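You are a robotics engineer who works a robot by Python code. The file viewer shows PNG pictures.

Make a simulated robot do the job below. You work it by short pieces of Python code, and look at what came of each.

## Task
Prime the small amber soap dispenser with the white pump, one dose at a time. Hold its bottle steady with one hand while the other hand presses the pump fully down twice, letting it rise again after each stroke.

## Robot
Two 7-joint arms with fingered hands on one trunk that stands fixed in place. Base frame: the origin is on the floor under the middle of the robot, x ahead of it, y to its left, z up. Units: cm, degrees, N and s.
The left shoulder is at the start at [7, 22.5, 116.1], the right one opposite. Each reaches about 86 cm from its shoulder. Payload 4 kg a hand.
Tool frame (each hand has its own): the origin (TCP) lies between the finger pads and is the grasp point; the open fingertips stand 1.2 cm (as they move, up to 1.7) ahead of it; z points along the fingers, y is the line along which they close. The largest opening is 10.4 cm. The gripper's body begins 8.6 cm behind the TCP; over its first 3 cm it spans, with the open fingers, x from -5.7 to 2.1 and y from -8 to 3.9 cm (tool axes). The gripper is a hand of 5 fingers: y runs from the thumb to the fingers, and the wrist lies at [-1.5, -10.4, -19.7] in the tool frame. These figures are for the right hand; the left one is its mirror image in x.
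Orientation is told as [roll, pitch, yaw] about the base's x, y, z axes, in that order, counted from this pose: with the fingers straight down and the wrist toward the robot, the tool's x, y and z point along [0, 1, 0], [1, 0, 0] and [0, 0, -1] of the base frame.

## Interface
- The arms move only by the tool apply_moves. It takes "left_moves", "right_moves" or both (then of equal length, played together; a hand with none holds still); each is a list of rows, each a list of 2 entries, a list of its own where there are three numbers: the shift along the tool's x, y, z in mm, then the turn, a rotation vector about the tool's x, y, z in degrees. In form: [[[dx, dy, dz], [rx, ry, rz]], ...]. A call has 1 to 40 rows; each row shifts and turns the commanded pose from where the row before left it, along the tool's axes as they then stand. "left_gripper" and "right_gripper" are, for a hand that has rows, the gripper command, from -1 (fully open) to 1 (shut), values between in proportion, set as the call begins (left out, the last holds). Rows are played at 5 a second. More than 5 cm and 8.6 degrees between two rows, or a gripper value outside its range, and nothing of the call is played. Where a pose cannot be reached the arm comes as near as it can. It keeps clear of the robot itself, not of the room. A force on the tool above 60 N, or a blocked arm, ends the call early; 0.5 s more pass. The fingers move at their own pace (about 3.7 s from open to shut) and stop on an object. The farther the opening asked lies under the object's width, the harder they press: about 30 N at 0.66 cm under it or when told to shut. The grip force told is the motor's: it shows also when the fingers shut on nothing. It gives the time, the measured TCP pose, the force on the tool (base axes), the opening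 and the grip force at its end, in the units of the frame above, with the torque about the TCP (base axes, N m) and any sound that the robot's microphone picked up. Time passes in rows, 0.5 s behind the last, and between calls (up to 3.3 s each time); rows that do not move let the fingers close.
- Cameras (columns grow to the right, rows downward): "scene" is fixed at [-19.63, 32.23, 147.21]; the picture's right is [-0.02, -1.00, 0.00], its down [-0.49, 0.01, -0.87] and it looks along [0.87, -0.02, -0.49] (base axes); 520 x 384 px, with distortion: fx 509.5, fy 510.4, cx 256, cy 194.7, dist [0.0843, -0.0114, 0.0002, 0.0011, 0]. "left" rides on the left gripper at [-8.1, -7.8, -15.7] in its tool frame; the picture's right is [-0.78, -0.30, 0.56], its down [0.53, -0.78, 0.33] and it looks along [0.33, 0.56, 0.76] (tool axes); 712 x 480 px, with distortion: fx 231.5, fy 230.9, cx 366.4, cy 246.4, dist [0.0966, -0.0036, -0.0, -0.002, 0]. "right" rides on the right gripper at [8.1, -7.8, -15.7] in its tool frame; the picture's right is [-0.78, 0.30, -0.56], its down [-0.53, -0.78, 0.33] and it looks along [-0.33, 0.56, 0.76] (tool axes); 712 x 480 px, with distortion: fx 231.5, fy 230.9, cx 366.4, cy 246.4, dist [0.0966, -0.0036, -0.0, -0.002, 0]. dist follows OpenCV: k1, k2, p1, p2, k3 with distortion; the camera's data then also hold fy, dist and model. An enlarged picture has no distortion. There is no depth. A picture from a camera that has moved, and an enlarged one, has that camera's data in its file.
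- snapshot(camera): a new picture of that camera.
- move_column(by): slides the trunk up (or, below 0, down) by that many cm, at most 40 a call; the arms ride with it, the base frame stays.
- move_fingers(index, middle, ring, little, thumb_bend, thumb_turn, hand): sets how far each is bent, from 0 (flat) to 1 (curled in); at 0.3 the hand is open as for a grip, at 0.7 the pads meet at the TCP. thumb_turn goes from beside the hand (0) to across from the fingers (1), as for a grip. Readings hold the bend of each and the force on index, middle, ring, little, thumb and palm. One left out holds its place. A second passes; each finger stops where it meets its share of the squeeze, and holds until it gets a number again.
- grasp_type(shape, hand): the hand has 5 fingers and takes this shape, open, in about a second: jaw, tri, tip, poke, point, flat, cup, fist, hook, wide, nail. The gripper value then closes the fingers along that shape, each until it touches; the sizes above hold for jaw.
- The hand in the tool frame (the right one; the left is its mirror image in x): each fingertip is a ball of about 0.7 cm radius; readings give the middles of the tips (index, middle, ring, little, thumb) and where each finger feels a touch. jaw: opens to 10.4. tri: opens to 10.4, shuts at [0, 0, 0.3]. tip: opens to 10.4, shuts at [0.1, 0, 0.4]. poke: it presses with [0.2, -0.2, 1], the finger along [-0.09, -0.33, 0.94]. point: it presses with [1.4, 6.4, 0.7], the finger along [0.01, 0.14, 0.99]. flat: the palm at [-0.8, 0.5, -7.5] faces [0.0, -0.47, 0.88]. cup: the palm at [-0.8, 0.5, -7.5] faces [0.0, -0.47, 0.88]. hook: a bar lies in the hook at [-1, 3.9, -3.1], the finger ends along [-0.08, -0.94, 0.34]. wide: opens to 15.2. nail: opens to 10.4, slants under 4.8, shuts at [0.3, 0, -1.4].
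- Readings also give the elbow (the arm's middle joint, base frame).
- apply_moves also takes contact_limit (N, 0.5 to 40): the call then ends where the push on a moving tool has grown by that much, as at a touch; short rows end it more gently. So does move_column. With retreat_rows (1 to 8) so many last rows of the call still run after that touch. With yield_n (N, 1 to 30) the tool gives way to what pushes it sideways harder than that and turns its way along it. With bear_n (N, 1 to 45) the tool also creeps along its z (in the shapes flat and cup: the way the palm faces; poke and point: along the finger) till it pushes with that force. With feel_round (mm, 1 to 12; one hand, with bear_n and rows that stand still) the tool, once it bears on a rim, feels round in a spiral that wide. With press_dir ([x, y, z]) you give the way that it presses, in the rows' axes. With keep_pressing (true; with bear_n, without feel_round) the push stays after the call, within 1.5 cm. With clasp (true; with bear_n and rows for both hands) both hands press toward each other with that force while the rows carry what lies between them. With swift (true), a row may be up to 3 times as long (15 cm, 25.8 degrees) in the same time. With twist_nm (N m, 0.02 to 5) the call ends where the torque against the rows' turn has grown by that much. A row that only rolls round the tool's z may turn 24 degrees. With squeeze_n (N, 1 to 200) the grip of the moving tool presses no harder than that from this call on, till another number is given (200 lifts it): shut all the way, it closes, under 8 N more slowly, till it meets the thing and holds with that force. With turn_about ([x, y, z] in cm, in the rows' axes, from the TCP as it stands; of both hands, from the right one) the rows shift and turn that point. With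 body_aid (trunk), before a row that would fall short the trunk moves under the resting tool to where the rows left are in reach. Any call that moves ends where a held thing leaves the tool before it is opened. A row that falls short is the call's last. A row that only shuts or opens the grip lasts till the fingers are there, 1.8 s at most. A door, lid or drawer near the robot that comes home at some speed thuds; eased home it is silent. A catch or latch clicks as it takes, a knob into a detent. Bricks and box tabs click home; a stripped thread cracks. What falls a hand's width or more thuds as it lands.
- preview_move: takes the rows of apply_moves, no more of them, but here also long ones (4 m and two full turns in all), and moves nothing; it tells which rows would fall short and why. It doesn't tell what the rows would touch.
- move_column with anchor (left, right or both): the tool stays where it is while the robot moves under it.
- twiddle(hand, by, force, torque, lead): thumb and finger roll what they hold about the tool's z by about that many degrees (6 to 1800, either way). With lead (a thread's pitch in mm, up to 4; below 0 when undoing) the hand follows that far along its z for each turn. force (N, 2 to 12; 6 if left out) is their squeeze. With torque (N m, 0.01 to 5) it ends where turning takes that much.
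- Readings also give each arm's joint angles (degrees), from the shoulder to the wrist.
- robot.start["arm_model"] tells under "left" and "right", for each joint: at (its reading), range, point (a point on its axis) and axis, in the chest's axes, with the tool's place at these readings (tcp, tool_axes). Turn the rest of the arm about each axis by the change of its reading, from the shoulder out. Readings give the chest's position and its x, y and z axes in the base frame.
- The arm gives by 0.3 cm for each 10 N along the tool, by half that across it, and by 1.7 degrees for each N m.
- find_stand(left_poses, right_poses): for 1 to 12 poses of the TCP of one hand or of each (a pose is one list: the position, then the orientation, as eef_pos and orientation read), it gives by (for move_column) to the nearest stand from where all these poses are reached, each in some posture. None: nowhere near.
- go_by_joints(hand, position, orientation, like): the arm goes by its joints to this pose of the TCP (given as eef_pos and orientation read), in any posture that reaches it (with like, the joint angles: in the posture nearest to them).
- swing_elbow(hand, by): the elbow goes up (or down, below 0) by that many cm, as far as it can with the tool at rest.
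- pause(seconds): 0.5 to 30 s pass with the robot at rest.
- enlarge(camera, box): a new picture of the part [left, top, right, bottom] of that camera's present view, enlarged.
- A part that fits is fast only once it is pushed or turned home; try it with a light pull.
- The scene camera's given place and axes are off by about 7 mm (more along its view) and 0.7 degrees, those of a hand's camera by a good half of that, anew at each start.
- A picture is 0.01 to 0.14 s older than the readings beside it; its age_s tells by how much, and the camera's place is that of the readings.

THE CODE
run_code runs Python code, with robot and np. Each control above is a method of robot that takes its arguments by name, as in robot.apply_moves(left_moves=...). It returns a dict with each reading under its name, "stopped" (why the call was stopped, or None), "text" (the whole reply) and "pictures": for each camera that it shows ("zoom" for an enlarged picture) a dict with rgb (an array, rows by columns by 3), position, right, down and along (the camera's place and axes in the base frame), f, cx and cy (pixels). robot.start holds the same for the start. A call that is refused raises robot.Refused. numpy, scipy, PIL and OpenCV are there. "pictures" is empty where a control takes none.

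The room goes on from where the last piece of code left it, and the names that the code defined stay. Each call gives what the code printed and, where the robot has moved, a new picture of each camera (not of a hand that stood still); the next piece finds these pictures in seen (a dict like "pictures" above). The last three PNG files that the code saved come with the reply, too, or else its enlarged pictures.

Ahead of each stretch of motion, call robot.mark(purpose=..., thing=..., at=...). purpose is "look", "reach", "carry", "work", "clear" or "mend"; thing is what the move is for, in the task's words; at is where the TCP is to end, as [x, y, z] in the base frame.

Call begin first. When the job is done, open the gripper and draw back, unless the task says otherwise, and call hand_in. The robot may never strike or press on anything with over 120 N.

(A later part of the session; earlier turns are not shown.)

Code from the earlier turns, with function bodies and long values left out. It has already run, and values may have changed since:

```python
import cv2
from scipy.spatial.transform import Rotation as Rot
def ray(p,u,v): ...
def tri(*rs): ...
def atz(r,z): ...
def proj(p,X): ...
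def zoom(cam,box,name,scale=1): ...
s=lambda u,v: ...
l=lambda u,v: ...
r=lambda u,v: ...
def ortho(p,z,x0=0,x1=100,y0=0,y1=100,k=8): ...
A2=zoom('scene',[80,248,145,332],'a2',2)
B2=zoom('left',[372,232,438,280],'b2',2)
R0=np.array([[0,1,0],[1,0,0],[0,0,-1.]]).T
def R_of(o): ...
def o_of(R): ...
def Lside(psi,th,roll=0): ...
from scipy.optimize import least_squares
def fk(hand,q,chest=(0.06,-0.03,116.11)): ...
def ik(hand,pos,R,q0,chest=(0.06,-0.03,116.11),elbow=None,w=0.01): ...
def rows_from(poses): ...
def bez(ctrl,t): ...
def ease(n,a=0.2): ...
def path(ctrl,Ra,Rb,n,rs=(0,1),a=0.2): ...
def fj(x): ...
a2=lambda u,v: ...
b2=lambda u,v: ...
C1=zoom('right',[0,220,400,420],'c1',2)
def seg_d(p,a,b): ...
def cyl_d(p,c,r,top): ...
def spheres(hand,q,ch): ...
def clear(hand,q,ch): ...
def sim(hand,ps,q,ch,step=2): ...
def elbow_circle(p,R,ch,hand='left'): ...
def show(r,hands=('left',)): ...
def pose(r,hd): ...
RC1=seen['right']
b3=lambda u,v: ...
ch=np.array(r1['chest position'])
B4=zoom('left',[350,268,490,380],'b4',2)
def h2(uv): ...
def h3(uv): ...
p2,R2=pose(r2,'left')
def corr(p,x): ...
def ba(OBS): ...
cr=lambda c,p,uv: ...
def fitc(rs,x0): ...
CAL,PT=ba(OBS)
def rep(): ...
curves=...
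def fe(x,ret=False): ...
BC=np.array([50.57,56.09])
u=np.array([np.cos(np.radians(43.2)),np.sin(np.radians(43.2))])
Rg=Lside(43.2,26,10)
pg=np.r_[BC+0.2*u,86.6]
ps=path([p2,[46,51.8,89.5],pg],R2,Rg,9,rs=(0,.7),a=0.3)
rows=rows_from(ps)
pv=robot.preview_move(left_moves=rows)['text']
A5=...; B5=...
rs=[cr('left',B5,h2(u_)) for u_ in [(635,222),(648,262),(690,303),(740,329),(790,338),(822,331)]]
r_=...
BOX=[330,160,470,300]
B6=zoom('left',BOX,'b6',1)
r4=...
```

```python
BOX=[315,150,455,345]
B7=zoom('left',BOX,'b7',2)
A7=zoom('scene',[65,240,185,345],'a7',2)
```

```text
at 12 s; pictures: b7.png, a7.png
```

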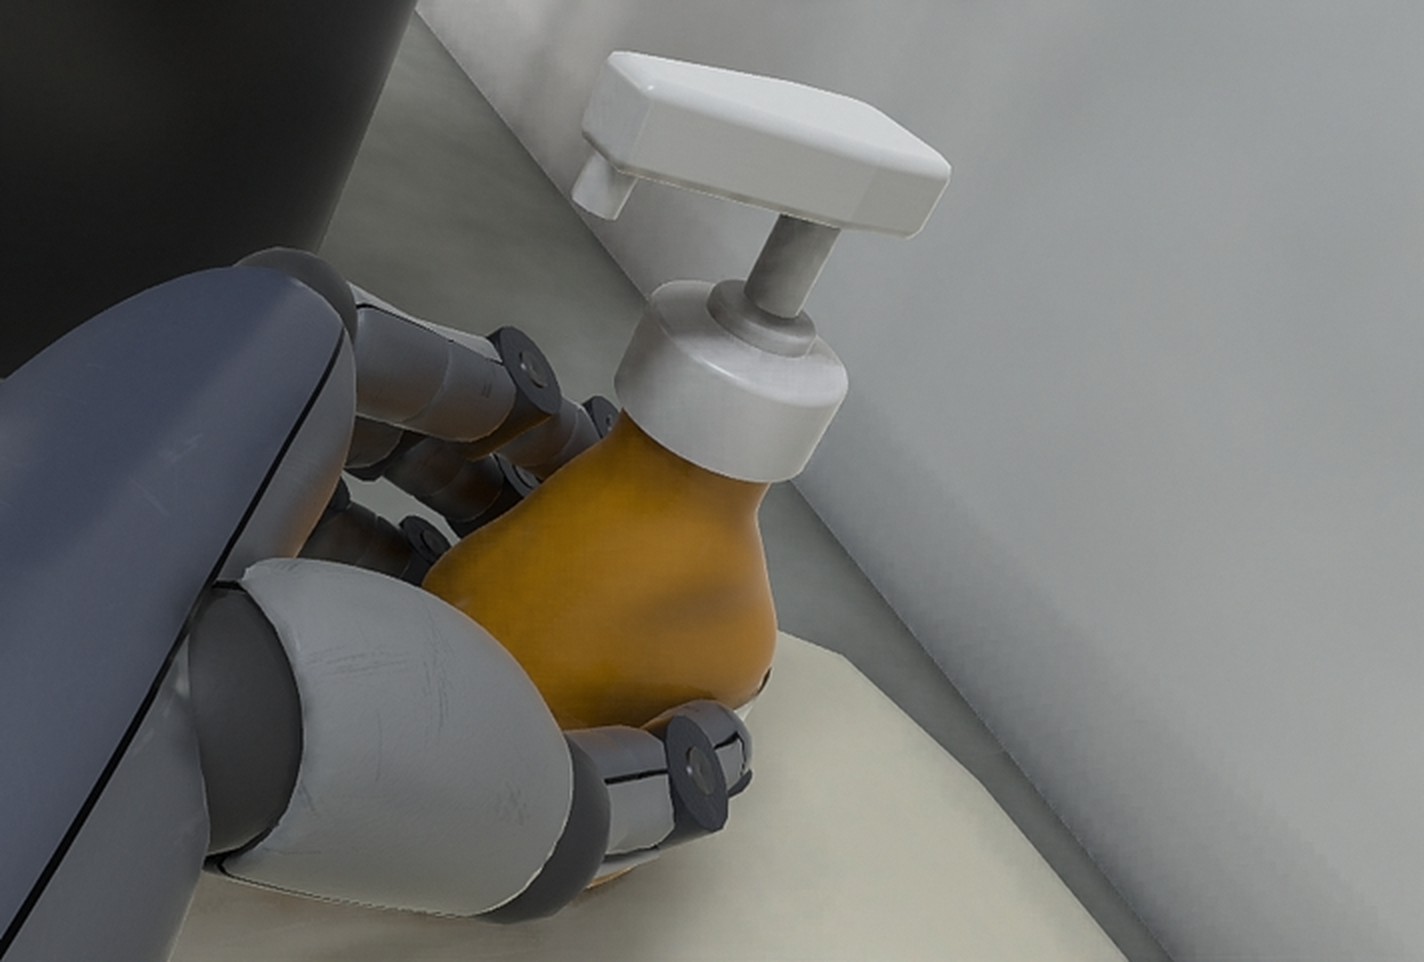

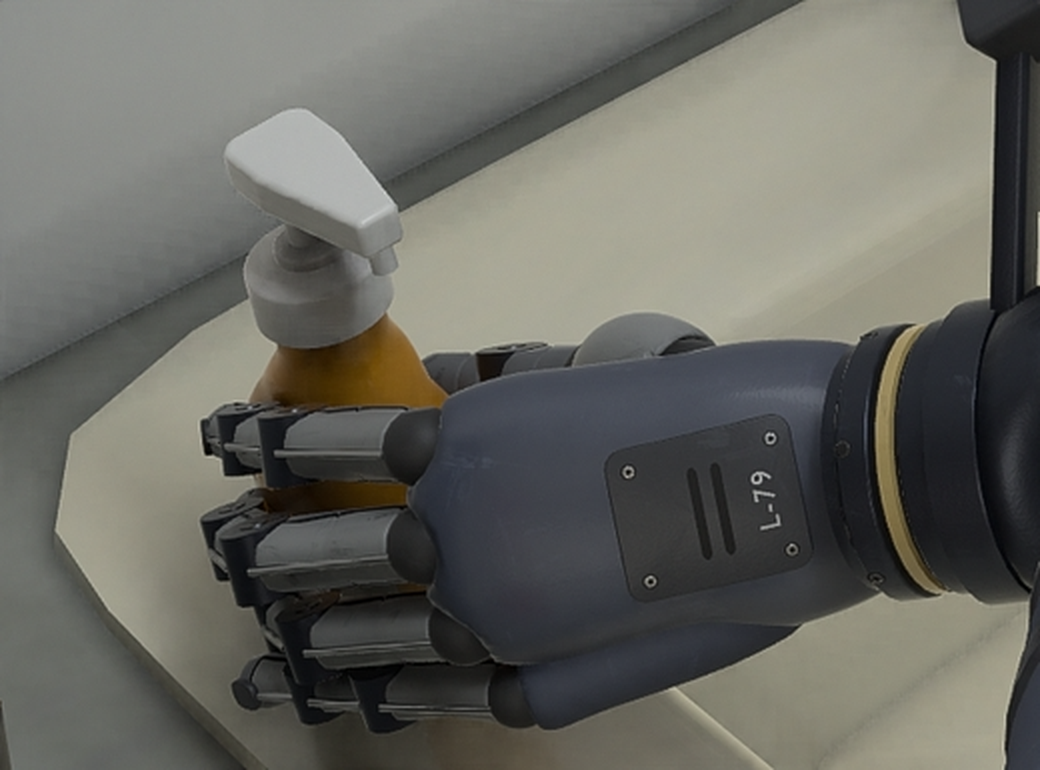

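```python
U=np.r_[np.cos(np.radians(43.2)),np.sin(np.radians(43.2)),0];V=np.cross([0,0,1],U)
def bp(u_,v_,z_): return np.r_[BC,z_]+u_*U+v_*V
def near(rayo,X): o,d=rayo;return o+d*((X-o)@d)
M=[]
for a,b,X in [((425,194),(361,223),PT['hl_a']),((459,178),(394,206),PT['hl_b']),((447,243),(386,274),PT['noz']),((297,117),(224,154),bp(1.2,1,95.8)),((372,79),(298,109),bp(1.3,-.8,95.9)),((307,240),(243,273),bp(1.5,.5,92.6)),((365,318),(305,348),bp(-1.3,.8,91.2)),((451,270),(393,296),bp(-.7,-1.4,91.2))]:
    M.append((near(cr('scene',A5,h2(a)),X),cr('scene',A7,h2(b))))
for a,b,X in [((300,87),(651,88),PT['hl_b']),((282,57),(615,52),PT['hl_a']),((273,177),(612,218),PT['noz']),((526,143),(950,167),bp(1.3,-.9,95.8)),((492,194),(910,238),bp(1.1,-1,94.9)),((404,241),(797,316),bp(.2,-.4,93.1)),((439,290),(848,382),bp(1,-1.2,92.6))]:
    M.append((near(cr('left',B6,a),X),cr('left',B7,h2(b))))
M.append((near(cr('left',B5,h2((783,519))),bp(2.5,-1.7,86.8)),cr('left',B7,h2((771,668)))))
c0=bp(0,0,82.3)
def fr(x): 
    R=Rot.from_rotvec(x[3:]).as_matrix()
    return np.concatenate([np.cross(R@(X-c0)+c0+x[:3]-o,d) for X,(o,d) in M])
r_=least_squares(fr,np.zeros(6));x=r_.x;Bm=np.stack([U,V,[0,0,1]],1)
print('shift uvz',(Bm.T@x[:3]).round(2),'rot uvz',np.degrees(Bm.T@x[3:]).round(1),np.linalg.norm(r_.fun.reshape(-1,3),axis=1).round(2))
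print([ (Bm.T@(X-c0)).round(2).tolist() for X,_ in M])
p4,R4=pose(r4,'left')
Rb=Rot.from_rotvec(x[3:]).as_matrix()@Bm;pb=c0+x[:3]
T_R=R4.T@Rb;T_p=R4.T@(pb-p4);print(T_p,T_R.round(2))
# counter strip
for z in (80.7,81.5):
    print('sink front',[ (lambda q:(q[:2].tolist(),round(q[0]+q[1],1)))(atz(cr('right',C1,h2(p)),z)) for p in [(0,711),(600,521),(1200,322)]])
    print('counter front',[ (lambda q:(q[:2].tolist(),round(q[0]+q[1],1)))(atz(cr('right',C1,h2(p)),z)) for p in [(275,960),(800,708),(1320,459)]])
    print('counter front2',[ (lambda q:(q[:2].tolist(),round(q[0]+q[1],1)))(atz(cr('right',RC1,p),z)) for p in [(0,471),(205,385),(366,309)]])
```

```text
shift uvz [0.09 1.   0.07] rot uvz [-3.3  0.   2.8] [0.04 0.04 0.09 0.07 0.06 0.04 0.06 0.12 0.12 0.06 0.04 0.08 0.08 0.05
 0.05 0.05]
[[-3.76, 0.45, 13.52], [-3.78, -0.39, 13.51], [-3.67, 0.1, 11.92], [1.03, 0.9, 13.33], [1.04, -1.03, 13.4], [1.33, 1.1, 9.76], [-1.12, 1.16, 8.92], [-0.77, -1.27, 8.74], [-3.87, -0.3, 13.46], [-3.79, 0.47, 13.53], [-3.48, -0.22, 11.88], [1.11, -0.65, 13.44], [0.91, -0.81, 12.43], [0.16, -0.3, 10.87], [0.93, -1.07, 10.32], [2.5, -1.55, 4.59]]
[4.04574152 0.32209281 1.80002617] [[-0.42  0.25 -0.87]
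 [ 0.13  0.97  0.21]
 [ 0.9  -0.02 -0.44]]
sink front [([27.38, 27.41], np.float64(54.8)), ([38.89, 15.81], np.float64(54.7)), ([62.12, -6.82], np.float64(55.3))]
counter front [([23.12, 16.06], np.float64(39.2)), ([35.09, 4.23], np.float64(39.3)), ([58.09, -18.56], np.float64(39.5))]
counter front2 [([17.56, 23.74], np.float64(41.3)), ([31.83, 6.89], np.float64(38.7)), ([64.16, -25.47], np.float64(38.7))]
sink front [([27.51, 27.21], np.float64(54.7)), ([38.85, 15.78], np.float64(54.6)), ([61.73, -6.5], np.float64(55.2))]
counter front [([23.31, 16.03], np.float64(39.3)), ([35.1, 4.38], np.float64(39.5)), ([57.75, -18.06], np.float64(39.7))]
counter front2 [([17.77, 23.63], np.float64(41.4)), ([31.87, 6.97], np.float64(38.8)), ([63.84, -25.01], np.float64(38.8))]
at 12 s; pictures: none, as the robot has not moved
```

```python
def Rz(a): return Rot.from_euler('z',a,degrees=True).as_matrix()
def tool_of(pb,Rb): R=Rb@T_R.T;return pb-R@T_p,R
fd=np.array([-0.09,-0.33,0.94]);fd/=np.linalg.norm(fd);ftip=np.array([0.2,-0.2,1])
def Rpoke(yaw):
    a=R0@fd;ax=np.cross(a,[0,0,-1]);return Rz(yaw)@Rot.from_rotvec(ax/np.linalg.norm(ax)*np.arcsin(np.linalg.norm(ax))).as_matrix()@R0
W=np.array([44.5,2.5,81.0])
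bps=path([pb,pb+[0,0,11],W+[0,0,15],W+[0,0,1.0]],Rb,Rz(-42),22,rs=(0.08,0.92),a=0.25)
cps=[tool_of(*b) for b in bps];rows=rows_from(cps)
print(max(np.linalg.norm(x[0]) for x in rows),max(np.linalg.norm(x[1]) for x in rows))
print(robot.preview_move(left_moves=rows)['text'])
print([(round(b[0][0]+b[0][1]),round(b[0][2],1)) for b in bps])
ql=sim('left',cps,r4['left_joint angles'],ch)
pr,Rr=pose(r4,'right')
for yaw in (0,40,55,70,85):
    Rp=Rpoke(yaw);pt=W+[0,0,12.2]-Rp@ftip
    pp_=path([pr,pt],Rr,Rp,12);q=r4['right_joint angles']
    for p_,R_ in pp_:q,e=ik('right',p_,R_,q,chest=ch)
    d=min(np.linalg.norm(a-b)-ra-rb for a,ra in spheres('left',ql,ch) for b,rb in spheres('right',q,ch)[4:])
    print(yaw,round(d,1),q.round(0),fk('right',q,ch)[2][3].round(0),robot.preview_move(right_moves=rows_from(pp_))['text'].split('\n')[0])
```

```text
49.79816975510139 6.338035527018246
every row is in reach
left fingertips at the last pose, as now bent (base frame): [[47.1, 3.0, 87.6], [46.7, 3.9, 85.6], [45.8, 4.6, 84.1], [45.8, 7.6, 84.2], [43.2, 0.2, 86.4]]
[(107, np.float64(82.4)), (107, np.float64(82.6)), (107, np.float64(83.1)), (106, np.float64(83.9)), (106, np.float64(85.1)), (104, np.float64(86.4)), (101, np.float64(87.9)), (97, np.float64(89.1)), (92, np.float64(90.1)), (88, np.float64(90.8)), (82, np.float64(91.3)), (77, np.float64(91.6)), (72, np.float64(91.5)), (66, np.float64(91.2)), (61, np.float64(90.6)), (57, np.float64(89.7)), (53, np.float64(88.4)), (50, np.float64(86.8)), (48, np.float64(85.3)), (47, np.float64(84.0)), (47, np.float64(82.9)), (47, np.float64(82.2)), (47, np.float64(82.0))]
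[51. 56. 87.] [ 11.  24. -13.  64. -52. -78. 172.] 0.0 el [ 15.  35. 104.] [5.6, 7.4, 11.3, -0.4, -0.4, 11.7]
[51. 56. 87.] [ 10.  24. -13.  66. -51. -79. 171.] 0.0 el [ 14.  36. 104.] [5.6, 7.2, 11.4, 0.3, -0.4, 11.9]
[51. 55. 89.] [  8.  25. -13.  73. -50. -81. 167.] 0.0 el [ 13.  36. 104.] [6.1, 7.1, 12.2, 2.3, -0.1, 12.5]
[50. 50. 92.] [ -1.  28. -15.  89. -49. -79. 162.] 0.0 el [  9.  38. 104.] [8.1, 6.6, 14.7, 5.1, -3.2, 13.0]
[49. 43. 94.] [ -7.  30. -20. 103. -51. -78. 158.] 0.0 el [  5.  39. 104.] [13.0, 7.8, 19.7, 7.4, 2.2, 10.9]
[48. 33. 96.] [-10.  30. -27. 111. -56. -77. 155.] 0.0 el [  4.  38. 104.] [20.3, 9.4, 26.2, 8.7, 11.1, 13.5]
[47. 24. 96.] [-11.  27. -37. 114. -62. -74. 152.] 0.0 el [  3.  36. 103.] [26.8, 10.9, 33.4, 8.9, 20.7, 13.4]
[45. 14. 95.] [ -9.  24. -46. 113. -67. -68. 151.] 0.0 el [  4.  35. 103.] [27.8, 12.2, 40.2, 8.0, 29.5, 18.0]
[44.  7. 93.] [ -6.  22. -53. 107. -70. -60. 152.] 0.0 el [  5.  34. 102.] [27.9, 12.4, 45.6, 5.9, 36.2, 23.6]
[44.  3. 90.] [ -3.  23. -57. 101. -72. -51. 157.] 0.0 el [  6.  34. 102.] [26.6, 11.3, 48.7, 2.8, 38.3, 27.6]
[44.  2. 87.] [ -2.  21. -58.  95. -76. -50. 161.] 0.0 el [  7.  33. 102.] [27.2, 12.1, 49.6, 0.4, 38.4, 29.1]
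[44.  2. 86.] [ -2.  20. -59.  93. -77. -50. 163.] 0.0 el [  7.  32. 102.] [27.4, 12.3, 49.7, -0.5, 38.4, 29.5]
0 1.3 [  85.    2. -135.  113. -164.   89.  -38.] [ 40. -22. 129.] every row is in reach
40 3.2 [   7.   19.  -40.  115. -162.   50. -172.] [ 12. -32. 102.] right hand would fall short: row 9, 10, 11, 12 (row 9: joint 5 at its end (1 is at the shoulder); short by 1.5 cm and 2.0 degrees; another posture of the arm reaches the last pose; with body_aid the robot looks for a place from which the rows are in reach)
55 5.6 [  58.   38.  -98.  110. -164.   24. -126.] [ 30. -41. 119.] every row is in reach
70 8.7 [  77.   34. -118.  102. -156.    4. -127.] [ 35. -39. 126.] every row is in reach
85 8.7 [  92.   21. -140.   93. -137.  -20. -140.] [ 38. -33. 133.] every row is in reach
at 12 s; pictures: scene
```

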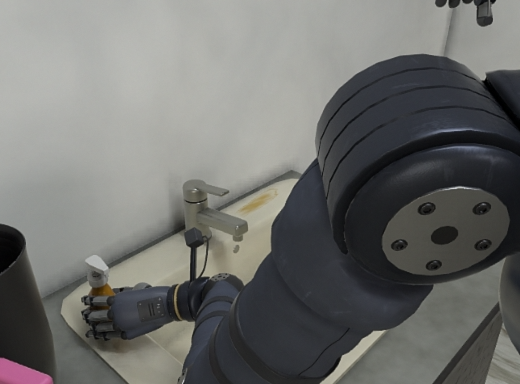

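```python
bps=path([pb,pb+[0,0,9],W+[0,0,13],W+[0,0,0.8]],Rb,Rz(-42),25,rs=(0.08,0.92),a=0.25)
cps=[tool_of(*b) for b in bps];rows=rows_from(cps)
pv=robot.preview_move(left_moves=rows)['text'];print(pv)
if pv.startswith('every row'):
    robot.mark(purpose='carry',thing='amber soap dispenser',at=tool_of(W,Rz(-42))[0].round(1).tolist())
    r5=robot.apply_moves(left_moves=rows);show(r5)
    B8=zoom('left',BOX,'b8',2)
    p5,R5=pose(r5,'left');print(p5+R5@T_p,(R5@T_R).round(3))
    RS=robot.snapshot(camera='right')['pictures']['right'];uv=proj(RS,W+[0,0,6])[0];print(uv)
    C8=zoom('right',[int(uv[0]-70),int(uv[1]-50),int(uv[0]+70),int(uv[1]+50)],'c8',2)
```

```text
every row is in reach
left fingertips at the last pose, as now bent (base frame): [[47.1, 3.0, 87.5], [46.7, 3.8, 85.5], [45.8, 4.6, 84.0], [45.8, 7.6, 84.0], [43.1, 0.2, 86.2]]
stopped stopped in row 23 (left hand): the held thing left the tool; the commanded pose is now the measured one t 16.8 chest [0.06, 0.0, 133.16]
{'eef_pos': [43.71, 1.43, 87.07], 'orientation': [-63.6, -12.0, 40.6], 'wrist_force': [-0.3, -0.4, 0.5], 'torque': [0.0, 0.02, 0.01], 'width': 2.42, 'grasp_force': 0.4, 'shape': 'fingers', 'bend': [0.51, 0.53, 0.56, 0.38, 0.69, 1.0], 'finger forces': [0.0, 0.0, 0.0, 0.1, 0.0, 0.2], 'fingertips': [[-0.78, 2.88, 0.66], [1.24, 2.7, 0.72], [2.94, 2.29, 0.31], [4.45, 4.98, -1.63], [0.29, -0.78, 0.24]], 'joint angles': [-2.5, 20.7, -57.9, 94.8, -76.1, -49.4, 161.7], 'elbow': [6.67, 32.78, 101.47], "joints allow a turn about the tool's z of": [290.0, -150.0]}
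{'stopped in row 23 (left hand)': 'the held thing left the tool; the commanded pose is now the measured one'}
[44.52619998  2.37529622 82.80947244] [[ 0.743  0.67   0.001]
 [-0.67   0.743  0.006]
 [ 0.003 -0.005  1.   ]]
[267.7056809  333.14842054]
at 17 s; pictures: scene, left, b8.png, c8.png
```

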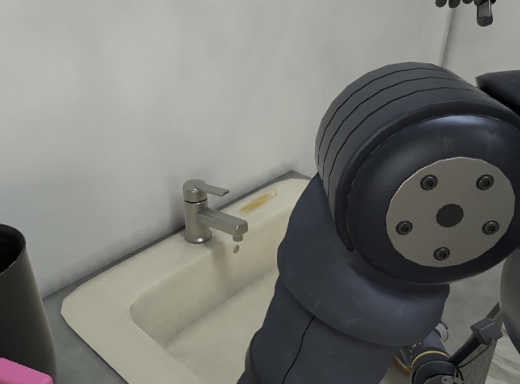

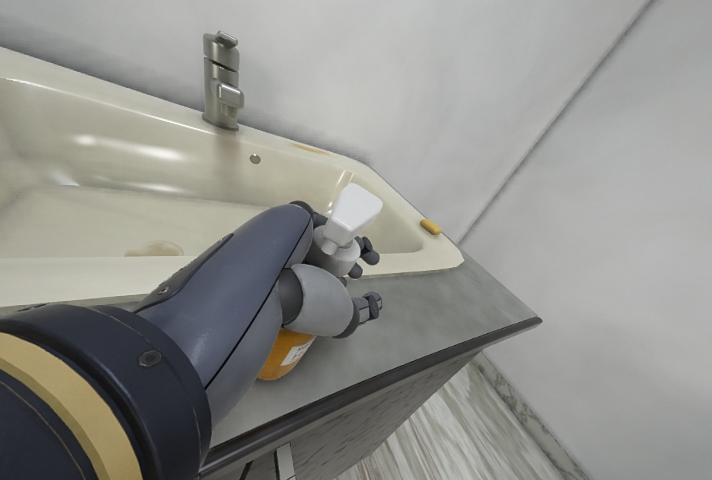

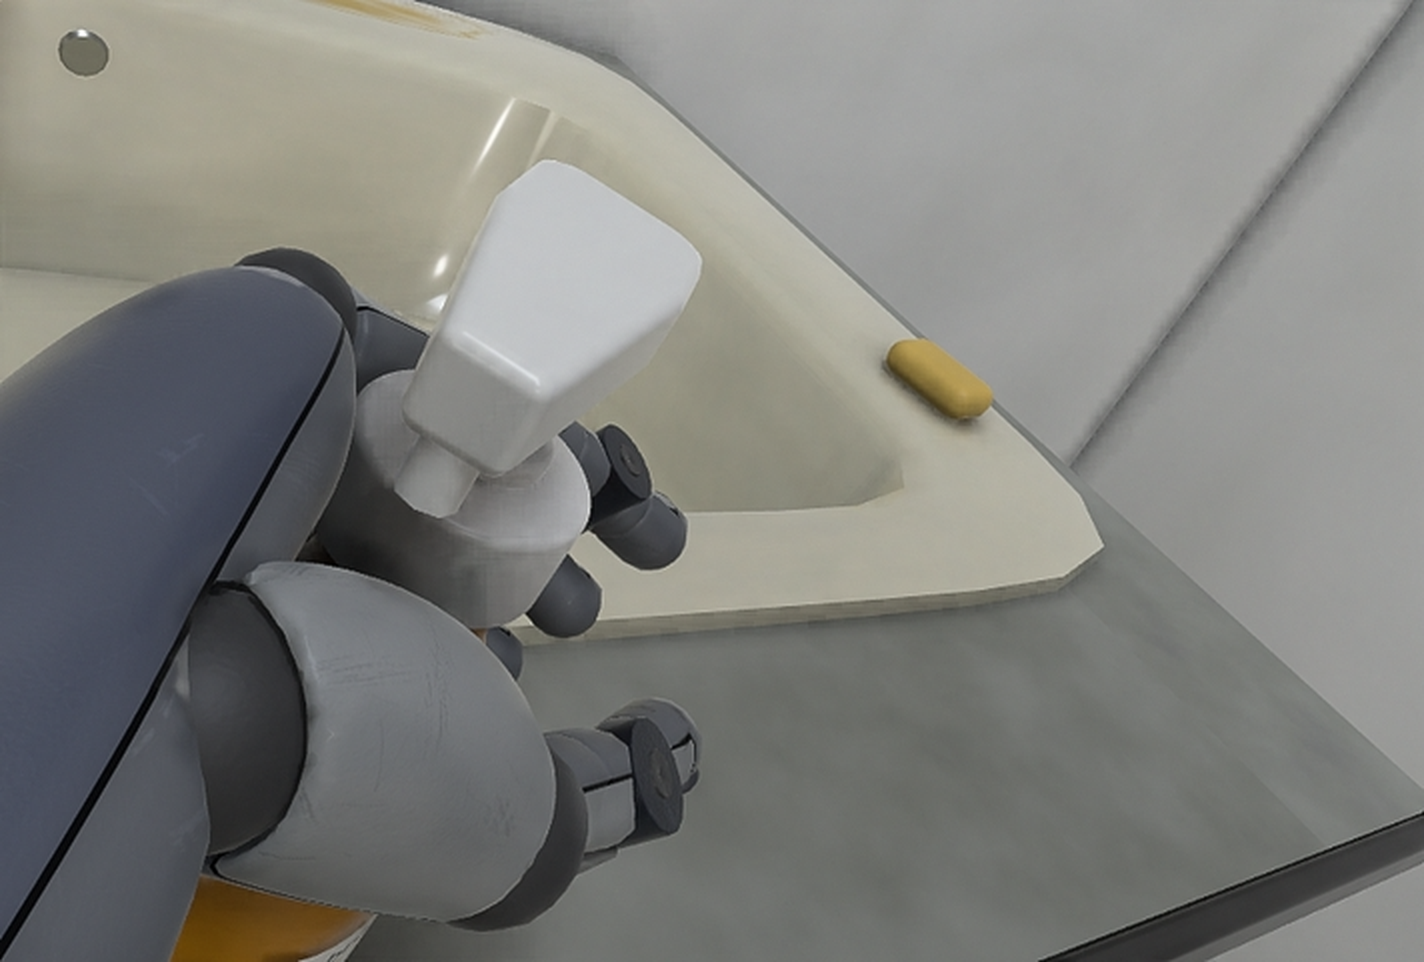

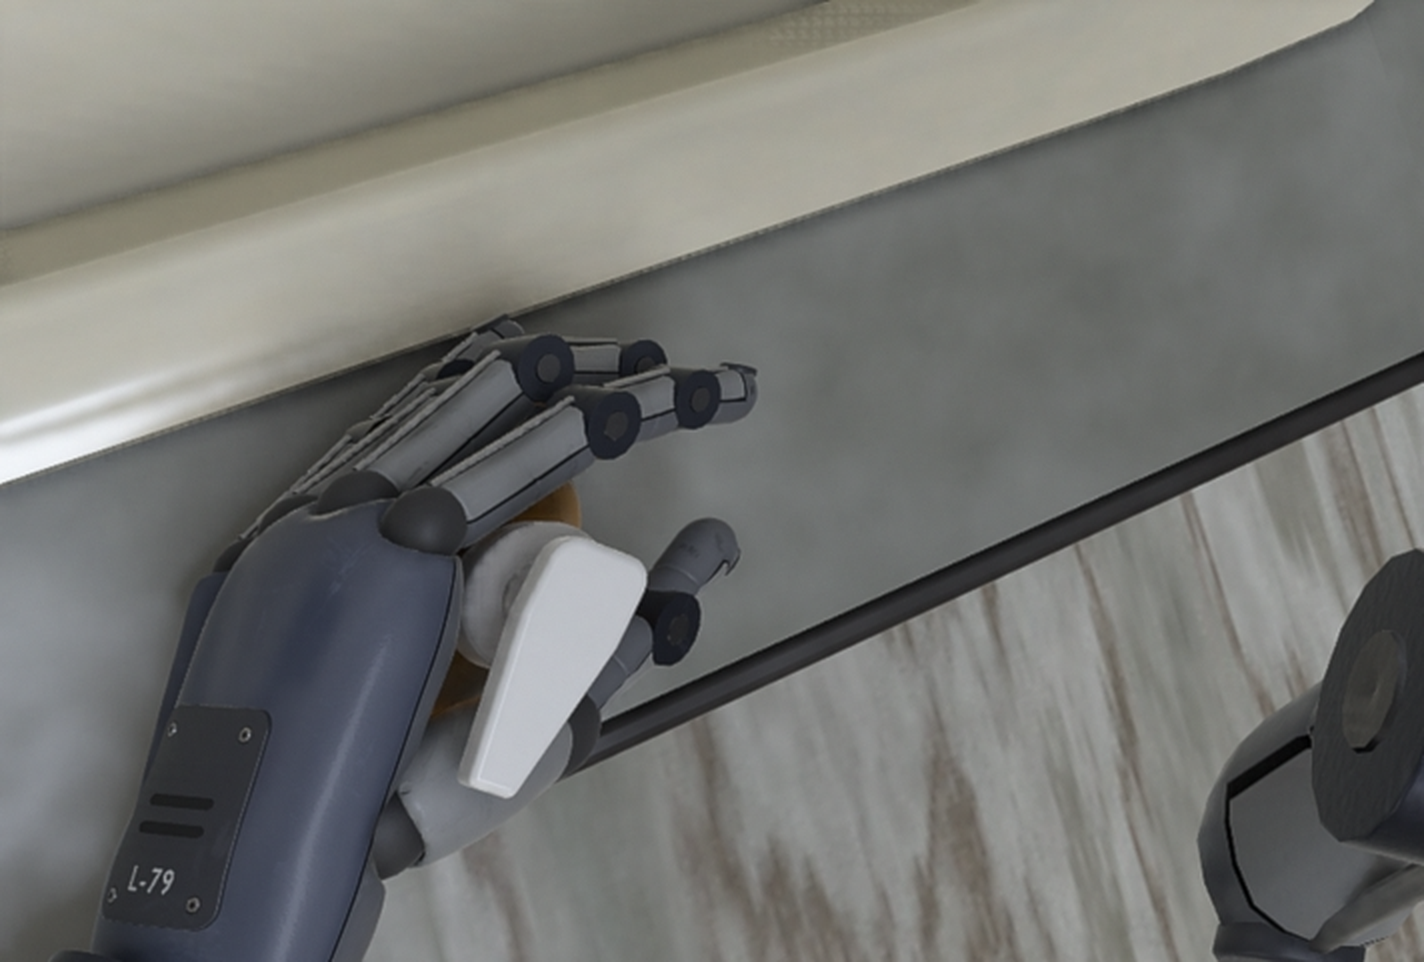

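```python
B9=zoom('left',[230,170,410,395],'b9',2)
C9=zoom('right',[215,305,295,385],'c9',2)
A9=zoom('scene',[385,310,475,384],'a9',2)
c8=lambda *uv:cr('right',C8,h2(uv));b8=lambda *uv:cr('left',B8,h2(uv))
for n,a,b in [('hl_a',(470,780),(463,338)),('hl_b',(507,790),(535,385)),('back l',(565,540),(550,162)),('back r',(645,570),(700,258))]:
    print(n,tri(c8(*a),b8(*b)))
```

```text
hl_a (array([36.72,  4.83, 95.07]), [0.2, 0.2])
hl_b (array([36.77,  4.11, 94.99]), [0.14, 0.14])
back l (array([41.3 ,  5.61, 95.14]), [0.11, 0.11])
back r (array([41.39,  3.7 , 94.88]), [0.18, 0.18])
at 17 s; pictures: b9.png, c9.png, a9.png
```

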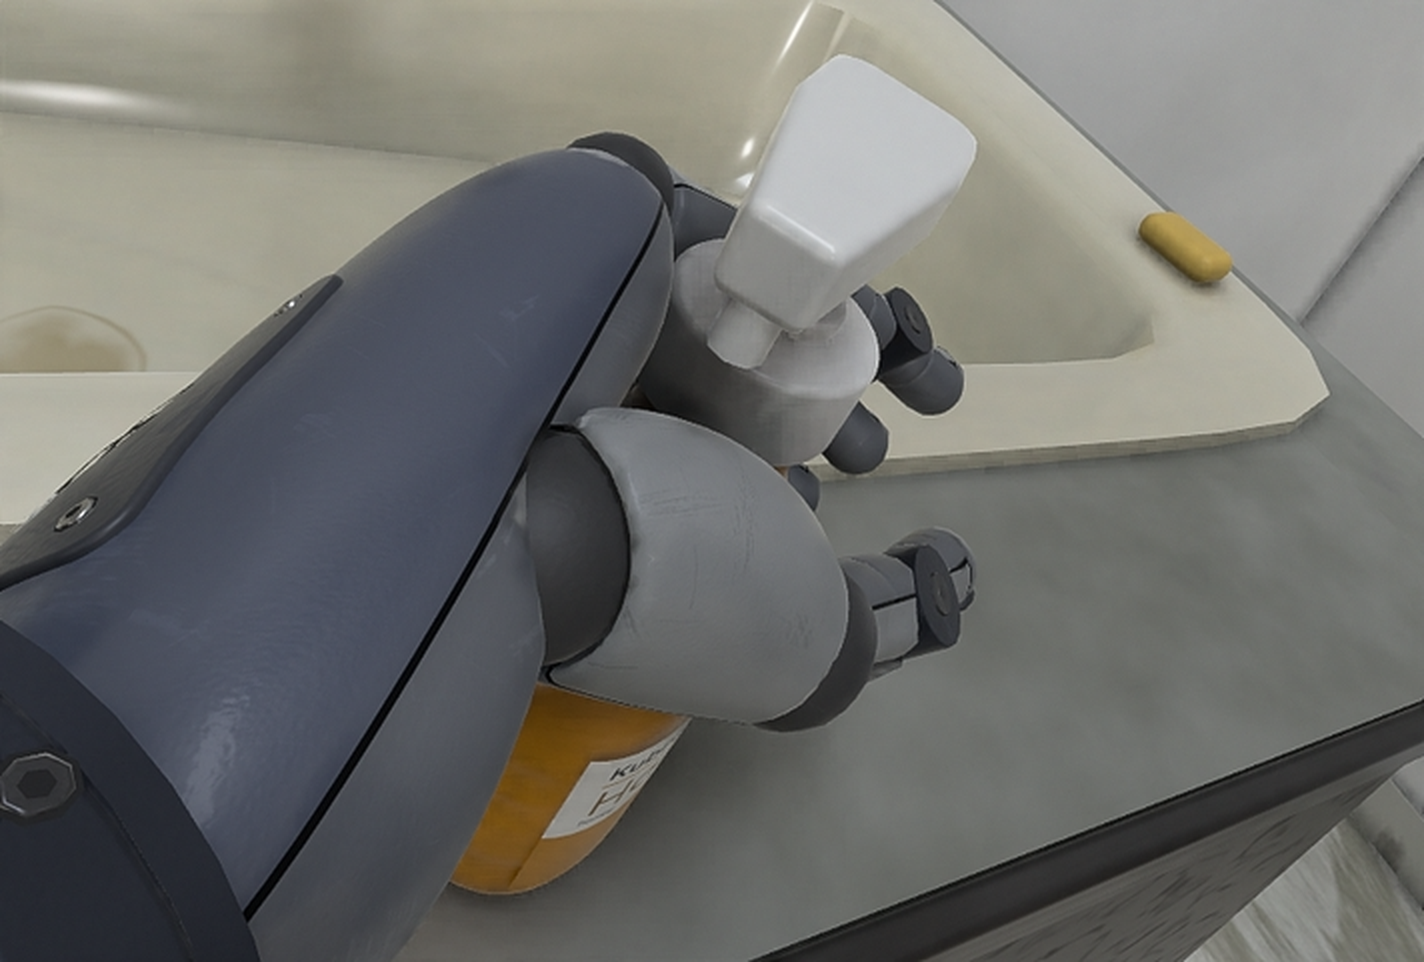

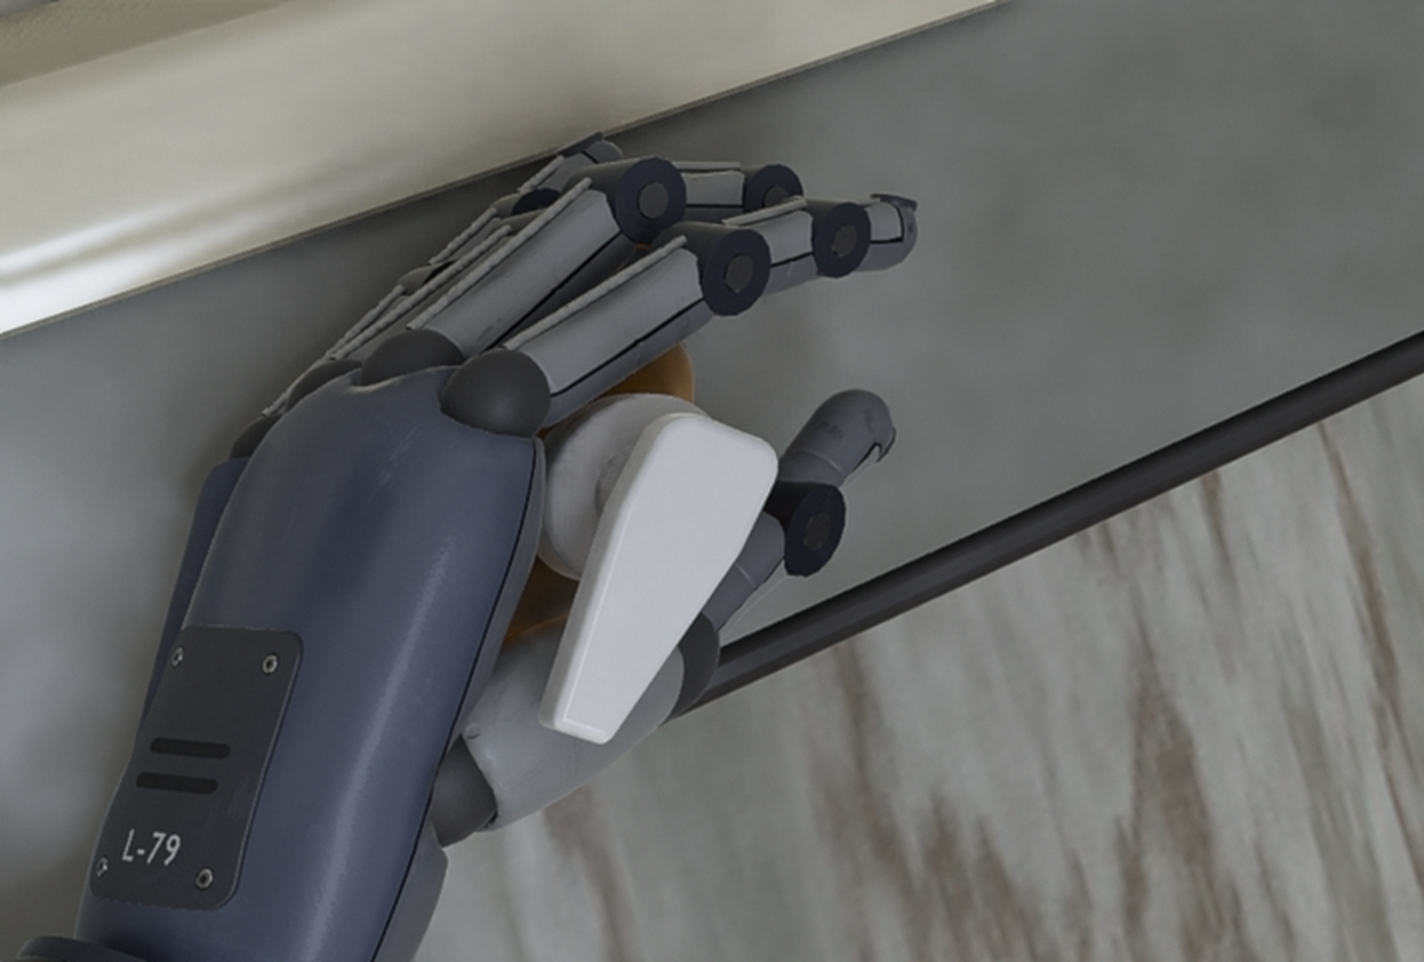

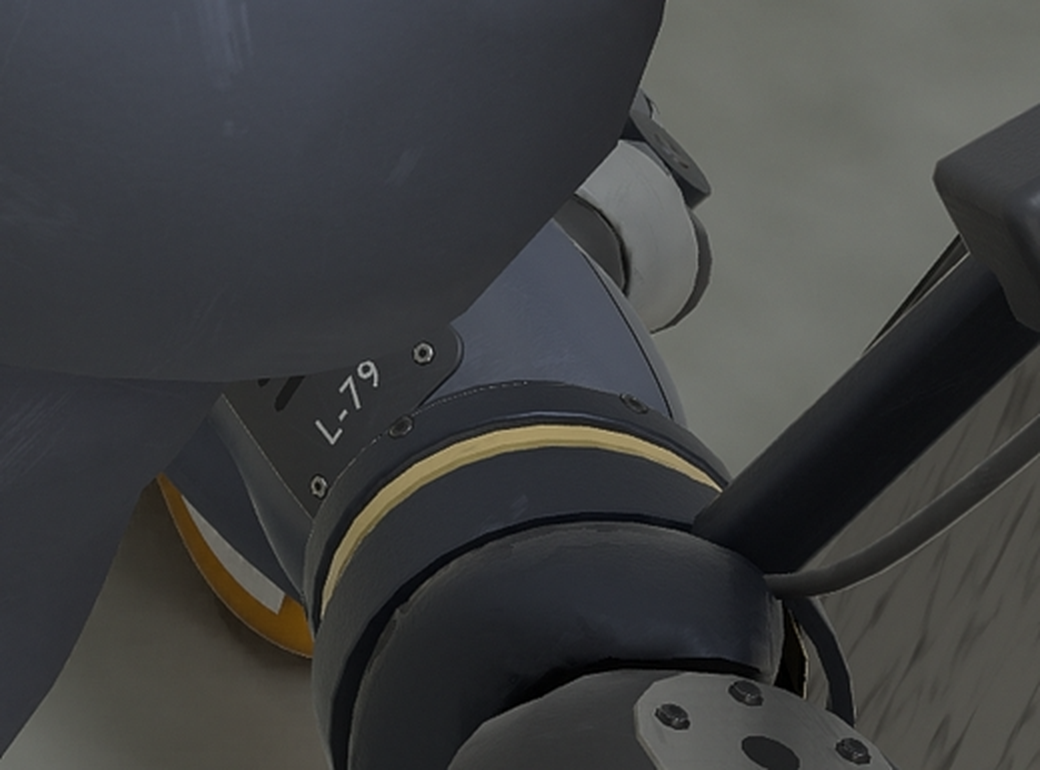

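```python
MOD={k:Bm.T@(PT[k]-c0) for k in ('hl_a','hl_b','lab2_top','lab2_low','lab_low','lab_top','noz')};print({k:v.round(2) for k,v in MOD.items()})
def fitpose(obs,p_init,yaw):
    def f(x):
        R=Rot.from_rotvec(x[3:]).as_matrix()@Rz(yaw)
        return np.concatenate([np.cross(R@(MOD[k] if isinstance(k,str) else np.array(k))+x[:3]-o,d)*w for k,(o,d),w in obs])
    r=least_squares(f,np.r_[p_init,0,0,0]);R=Rot.from_rotvec(r.x[3:]).as_matrix()@Rz(yaw)
    print('base',r.x[:3].round(2),'rpy',Rot.from_matrix(R).as_euler('xyz',degrees=True).round(1),np.linalg.norm(r.fun.reshape(-1,3),axis=1).round(2))
    return r.x[:3],R
ob=[(k,cr('left',B9,h2(v)),1) for k,v in dict(hl_a=(764,210),hl_b=(832,252),lab2_top=(591,762),lab2_low=(543,837),noz=(733,352)).items()]
ob+=[((1.15,.85,13.5),cr('left',B9,h2((843,60))),.5),((1.15,-.85,13.5),cr('left',B9,h2((971,140))),.5)]
ob+=[('hl_a',cr('right',C9,h2((556,719))),.4),('hl_b',cr('right',C9,h2((602,733))),.4),((1.15,.85,13.5),cr('right',C9,h2((688,420))),.3),((1.15,-.85,13.5),cr('right',C9,h2((772,457))),.3),('lab_low',cr('scene',A9,h2((277,613))),.4)]
pb2,Rb2=fitpose(ob,[40.4,4.6,81.3],2)
_=fitpose(ob[:7],[40.4,4.6,81.3],2)
print('in tool',R5.T@(pb2+Rb2[:,2]*4.5-p5))
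for z in (81.0,81.4):
    print(z,'edge',[(lambda q:round(float(q[0]+q[1]),1))(atz(cr('left',B9,h2(p)),z)) for p in [(750,960),(1420,701)]],[(lambda q:round(float(q[0]+q[1]),1))(atz(cr('right',C9,h2(p)),z)) for p in [(720,655),(1420,333)]])
    print(z,'sink foot',[(lambda q:round(float(q[0]+q[1]),1))(atz(cr('left',B9,h2(p)),z)) for p in [(890,474),(1200,446)]],'top',[(lambda q:round(float(q[0]+q[1]),1))(atz(cr('left',B9,h2(p)),z)) for p in [(890,459),(1200,434)]],[(lambda q:round(float(q[0]+q[1]),1))(atz(cr('right',C9,h2(p)),z)) for p in [(0,333),(980,2)]])
print([ (p5+R5@np.array(t)).round(1) for t in r5['left_fingertips']])
```

```text
{'hl_a': array([-3.75,  0.45, 13.54]), 'hl_b': array([-3.75, -0.37, 13.54]), 'lab2_top': array([-3.23, -1.03,  4.5 ]), 'lab2_low': array([-3.18, -1.05,  2.17]), 'lab_low': array([-2.92,  1.41,  0.57]), 'lab_top': array([-2.92,  1.39,  3.76]), 'noz': array([-3.65e+00,  1.00e-02,  1.20e+01])}
base [40.31  6.15 81.61] rpy [7.  0.2 3.2] [0.1  0.04 0.02 0.   0.03 0.07 0.08 0.1  0.12 0.07 0.11 0.07]
base [40.29  6.16 81.52] rpy [7.1 0.8 3.4] [0.05 0.05 0.02 0.02 0.02 0.07 0.07]
in tool [ 3.27893431 -0.04011484 -4.34804271]
81.0 edge [39.3, 39.3] [39.3, 39.6]
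81.0 sink foot [54.5, 54.7] top [55.4, 55.5] [54.8, 55.0]
81.4 edge [39.1, 39.1] [39.4, 39.6]
81.4 sink foot [54.1, 54.2] top [54.9, 55.0] [54.8, 55.0]
[array([46.4,  2.5, 88.1]), array([46. ,  3.3, 86.2]), array([45.2,  4. , 84.8]), array([45.7,  7.7, 84.9]), array([43.2,  0.9, 86.5])]
at 17 s; pictures: none, as the robot has not moved
```

```python
tl=lambda X:(R5.T@(X-p5)).round(2)
for n,a,b in [('idx knuckle',(498,390),(615,190)),('thumb base',(455,790),(575,545)),('thumb mcp',(668,660),(800,635)),('thumb ip',(815,527),(938,595)),('idx dip',(843,237),(913,321))]:
    X,e=tri(cr('right',C9,h2(a)),cr('left',B9,h2(b)));print(n,X,tl(X),e)
pn=np.array([0,-0.47,0.88]);pc=np.array([0.8,0.5,-7.5])
print('collar',tl(pb2+Rb2[:,2]*9.2),(tl(pb2+Rb2[:,2]*9.2)-pc)@pn)
def bottle_pts():
    P_=[]
    for z,a,b,n in [(0.3,3.35,2.15,2.7),(2,3.35,2.15,2.7),(4,3.35,2.15,2.7),(5.6,3.35,2.15,2.7),(7,2.3,1.9,2.3),(8.6,1.3,1.3,2),(9,1.56,1.56,2),(10.3,1.56,1.56,2)]:
        for t in np.linspace(0,2*np.pi,32,endpoint=False):
            c,s_=np.cos(t),np.sin(t);P_.append([a*np.sign(c)*abs(c)**(2/n),b*np.sign(s_)*abs(s_)**(2/n),z])
    return np.array(P_+[[-3.9,0,11.9],[-4,.5,12.5],[-4,-.5,12.5]])
BP=bottle_pts()
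CAPS={'fing':[((x,3.0,-6.2-k),(x,6.2,-3.5-k),.9) for x,k in((-1,0),(1.1,0),(2.9,.4),(4.6,1.4))]+[((x,6.2,-3.5-k),(x,5.8,.3-k),.85) for x,k in((-.6,0),(1.1,0),(2.8,.3),(4.3,2))],
'thumb':[((-.3,-2.6,-8.5),(0,-5.2,-5),1.7),((0,-5.2,-5),(0,-5.9,.2),.9)]}
def hclear(p,R,pb_,Rb_):
    Q=(BP@Rb_.T+pb_-p)@R
    o={k:round(float(min(seg_d(q,a,b)-r for q in Q for a,b,r in v)),1) for k,v in CAPS.items()}
    m=(Q[:,0]>-2.4)&(Q[:,0]<5.8);o['palm']=round(float(((Q[m]-pc)@pn).min()),1);return o
print(hclear(p5,R5,pb2,Rb2))
W2=np.array([40.3,6.17,81.2]);RW=Rz(3.3)
Rn=Lside(3.3,26,2);pn_=W2+RW@[0.0,0,4.5]
# path: the bottle's axis point as seen in the tool moves straight, the turn lags
a0=R5.T@(W2+[0,0,4.5]-p5);a1=Rn.T@(W2+[0,0,4.5]-pn_);rv=Rot.from_matrix(R5.T@Rn).as_rotvec()
ts=np.r_[0,.03,.07,.11,.15,.19,.24,.31,.4,.51,.63,.75,.86,.95,1]
mps=[]
for t in ts:
    R=R5@Rot.from_rotvec(rv*np.clip((t-.15)/.85,0,1)).as_matrix();mps.append((W2+[0,0,4.5]-R@(a0+(a1-a0)*t),R))
    print(t,mps[-1][0].round(1),hclear(*mps[-1],W2,RW),round((mps[-1][0]+R@[4.36,5.65,-1.9])[2],1))
print(robot.preview_move(left_moves=rows_from(mps))['text'])
```

```text
idx knuckle [40.96  7.95 92.01] [-0.93  3.14 -7.99] [0.15, 0.15]
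thumb base [35.4   5.14 91.6 ] [-1.04 -2.87 -9.7 ] [0.2, 0.2]
thumb mcp [38.26  2.67 88.88] [-0.21 -2.88 -5.12] [0.04, 0.04]
thumb ip [41.22  1.09 87.86] [-0.48 -1.9  -1.76] [0.16, 0.16]
idx dip [45.81  3.57 89.54] [-1.49  3.44 -1.03] [0.16, 0.16]
collar [-1.08  0.61 -5.99] 1.2771
{'fing': 0.1, 'thumb': 0.7, 'palm': -0.6}
0.0 [43.7  1.4 87.1] {'fing': -0.5, 'thumb': 1.0, 'palm': -1.5} 85.3
0.03 [43.6  1.6 87. ] {'fing': -0.5, 'thumb': 1.0, 'palm': -1.4} 85.2
0.07 [43.5  1.8 87. ] {'fing': -0.5, 'thumb': 1.1, 'palm': -1.1} 85.2
0.11 [43.3  2.  86.9] {'fing': -0.5, 'thumb': 1.1, 'palm': -1.0} 85.1
0.15 [43.2  2.1 86.9] {'fing': -0.4, 'thumb': 1.1, 'palm': -0.8} 85.0
0.19 [43.2  2.5 86.8] {'fing': -0.3, 'thumb': 1.1, 'palm': -0.6} 85.0
0.24 [43.2  2.9 86.8] {'fing': -0.1, 'thumb': 1.1, 'palm': -0.4} 84.8
0.31 [43.2  3.4 86.7] {'fing': 0.0, 'thumb': 1.1, 'palm': -0.0} 84.6
0.4 [43.   4.  86.6] {'fing': 0.3, 'thumb': 1.1, 'palm': 0.4} 84.4
0.51 [42.7  4.7 86.5] {'fing': 0.8, 'thumb': 1.2, 'palm': 1.5} 84.1
0.63 [42.3  5.3 86.3] {'fing': 1.5, 'thumb': 1.4, 'palm': 2.0} 83.8
0.75 [41.7  5.8 86.1] {'fing': 1.9, 'thumb': 1.7, 'palm': 2.6} 83.4
0.86 [41.1  6.  85.9] {'fing': 2.2, 'thumb': 2.0, 'palm': 2.9} 83.1
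0.95 [40.6  6.2 85.8] {'fing': 2.4, 'thumb': 2.3, 'palm': 3.3} 82.9
1.0 [40.3  6.2 85.7] {'fing': 2.6, 'thumb': 2.4, 'palm': 3.4} 82.8
every row is in reach
left fingertips at the last pose, as now bent (base frame): [[41.2, 9.2, 86.2], [40.2, 9.0, 84.3], [39.2, 8.6, 83.0], [36.7, 11.2, 82.6], [40.4, 5.5, 85.3]]
at 17 s; pictures: scene
```

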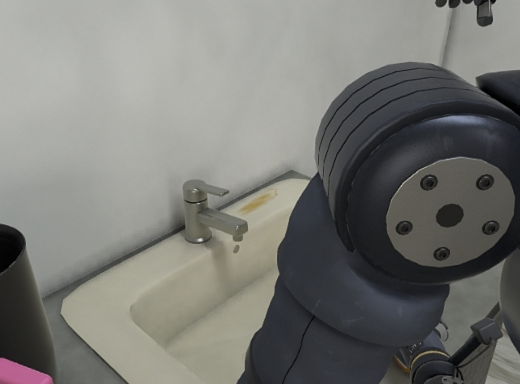

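```python
robot.mark(purpose='mend',thing='bottle of the amber soap dispenser',at=pn_.round(1).tolist())
r6=robot.move_fingers(hand='left',index=0.3,middle=0.3,ring=0.3,little=0.3,thumb_bend=0.3);show(r6)
B10=zoom('left',[230,170,410,395],'b10',1)
a_=cv2.cvtColor(B9['rgb'],cv2.COLOR_RGB2GRAY);b_=cv2.cvtColor(B10['rgb'],cv2.COLOR_RGB2GRAY)
mt=cv2.matchTemplate(b_,a_[25:135,365:490],cv2.TM_CCOEFF_NORMED);_,mx,_,loc=cv2.minMaxLoc(mt);print(mx,loc)
if mx>0.8 and abs(loc[0]-365)+abs(loc[1]-25)<25 and r6['left_width']>6:
    r7=robot.apply_moves(left_moves=rows_from(mps));show(r7)
    B11=zoom('left',BOX,'b11',2)
    C11=zoom('right',[205,300,285,380],'c11',2)
```

```text
stopped None t 18.0 chest [0.05, 0.01, 133.16]
{'eef_pos': [43.72, 1.44, 87.06], 'orientation': [-63.6, -11.9, 40.5], 'wrist_force': [0.1, 0.1, -0.9], 'mean force': [-0.08, 0.16, 0.04], 'torque': [-0.01, 0.01, 0.01], 'width': 9.74, 'grasp_force': 0.1, 'shape': 'fingers', 'bend': [0.34, 0.32, 0.32, 0.32, 0.31, 1.0], 'finger forces': [0.0, 0.0, 0.0, 0.1, 0.0, 0.3], 'fingertips': [[-0.55, 5.42, 0.47], [1.07, 5.66, 0.34], [2.66, 5.61, 0.11], [4.29, 5.54, -1.8], [0.99, -5.77, 0.1]], 'joint angles': [-2.5, 20.7, -57.8, 94.7, -76.0, -49.5, 161.6], 'elbow': [6.67, 32.78, 101.47]}
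{}
0.9818031191825867 (365, 25)
stopped None t 21.3 chest [-0.06, 0.03, 132.98]
{'eef_pos': [40.38, 6.28, 85.65], 'orientation': [-64.2, -2.0, 90.8], 'wrist_force': [-0.2, -0.1, -1.1], 'torque': [0.0, 0.0, 0.01], 'width': 9.75, 'grasp_force': 0.1, 'shape': 'fingers', 'bend': [0.33, 0.3, 0.3, 0.32, 0.3, 1.0], 'finger forces': [0.0, 0.0, 0.0, 0.1, 0.0, 0.0], 'fingertips': [[-0.55, 5.42, 0.47], [1.08, 5.88, 0.39], [2.69, 6.02, 0.02], [4.11, 5.52, -1.73], [1.12, -5.77, 0.1]], 'joint angles': [-11.7, -6.7, -44.5, 81.7, -84.9, -83.8, 172.4], 'elbow': [1.7, 17.25, 100.91], "joints allow a turn about the tool's z of": [160.0, 0.0]}
{}
at 21 s; pictures: scene, left, b10.png, b11.png, c11.png
```

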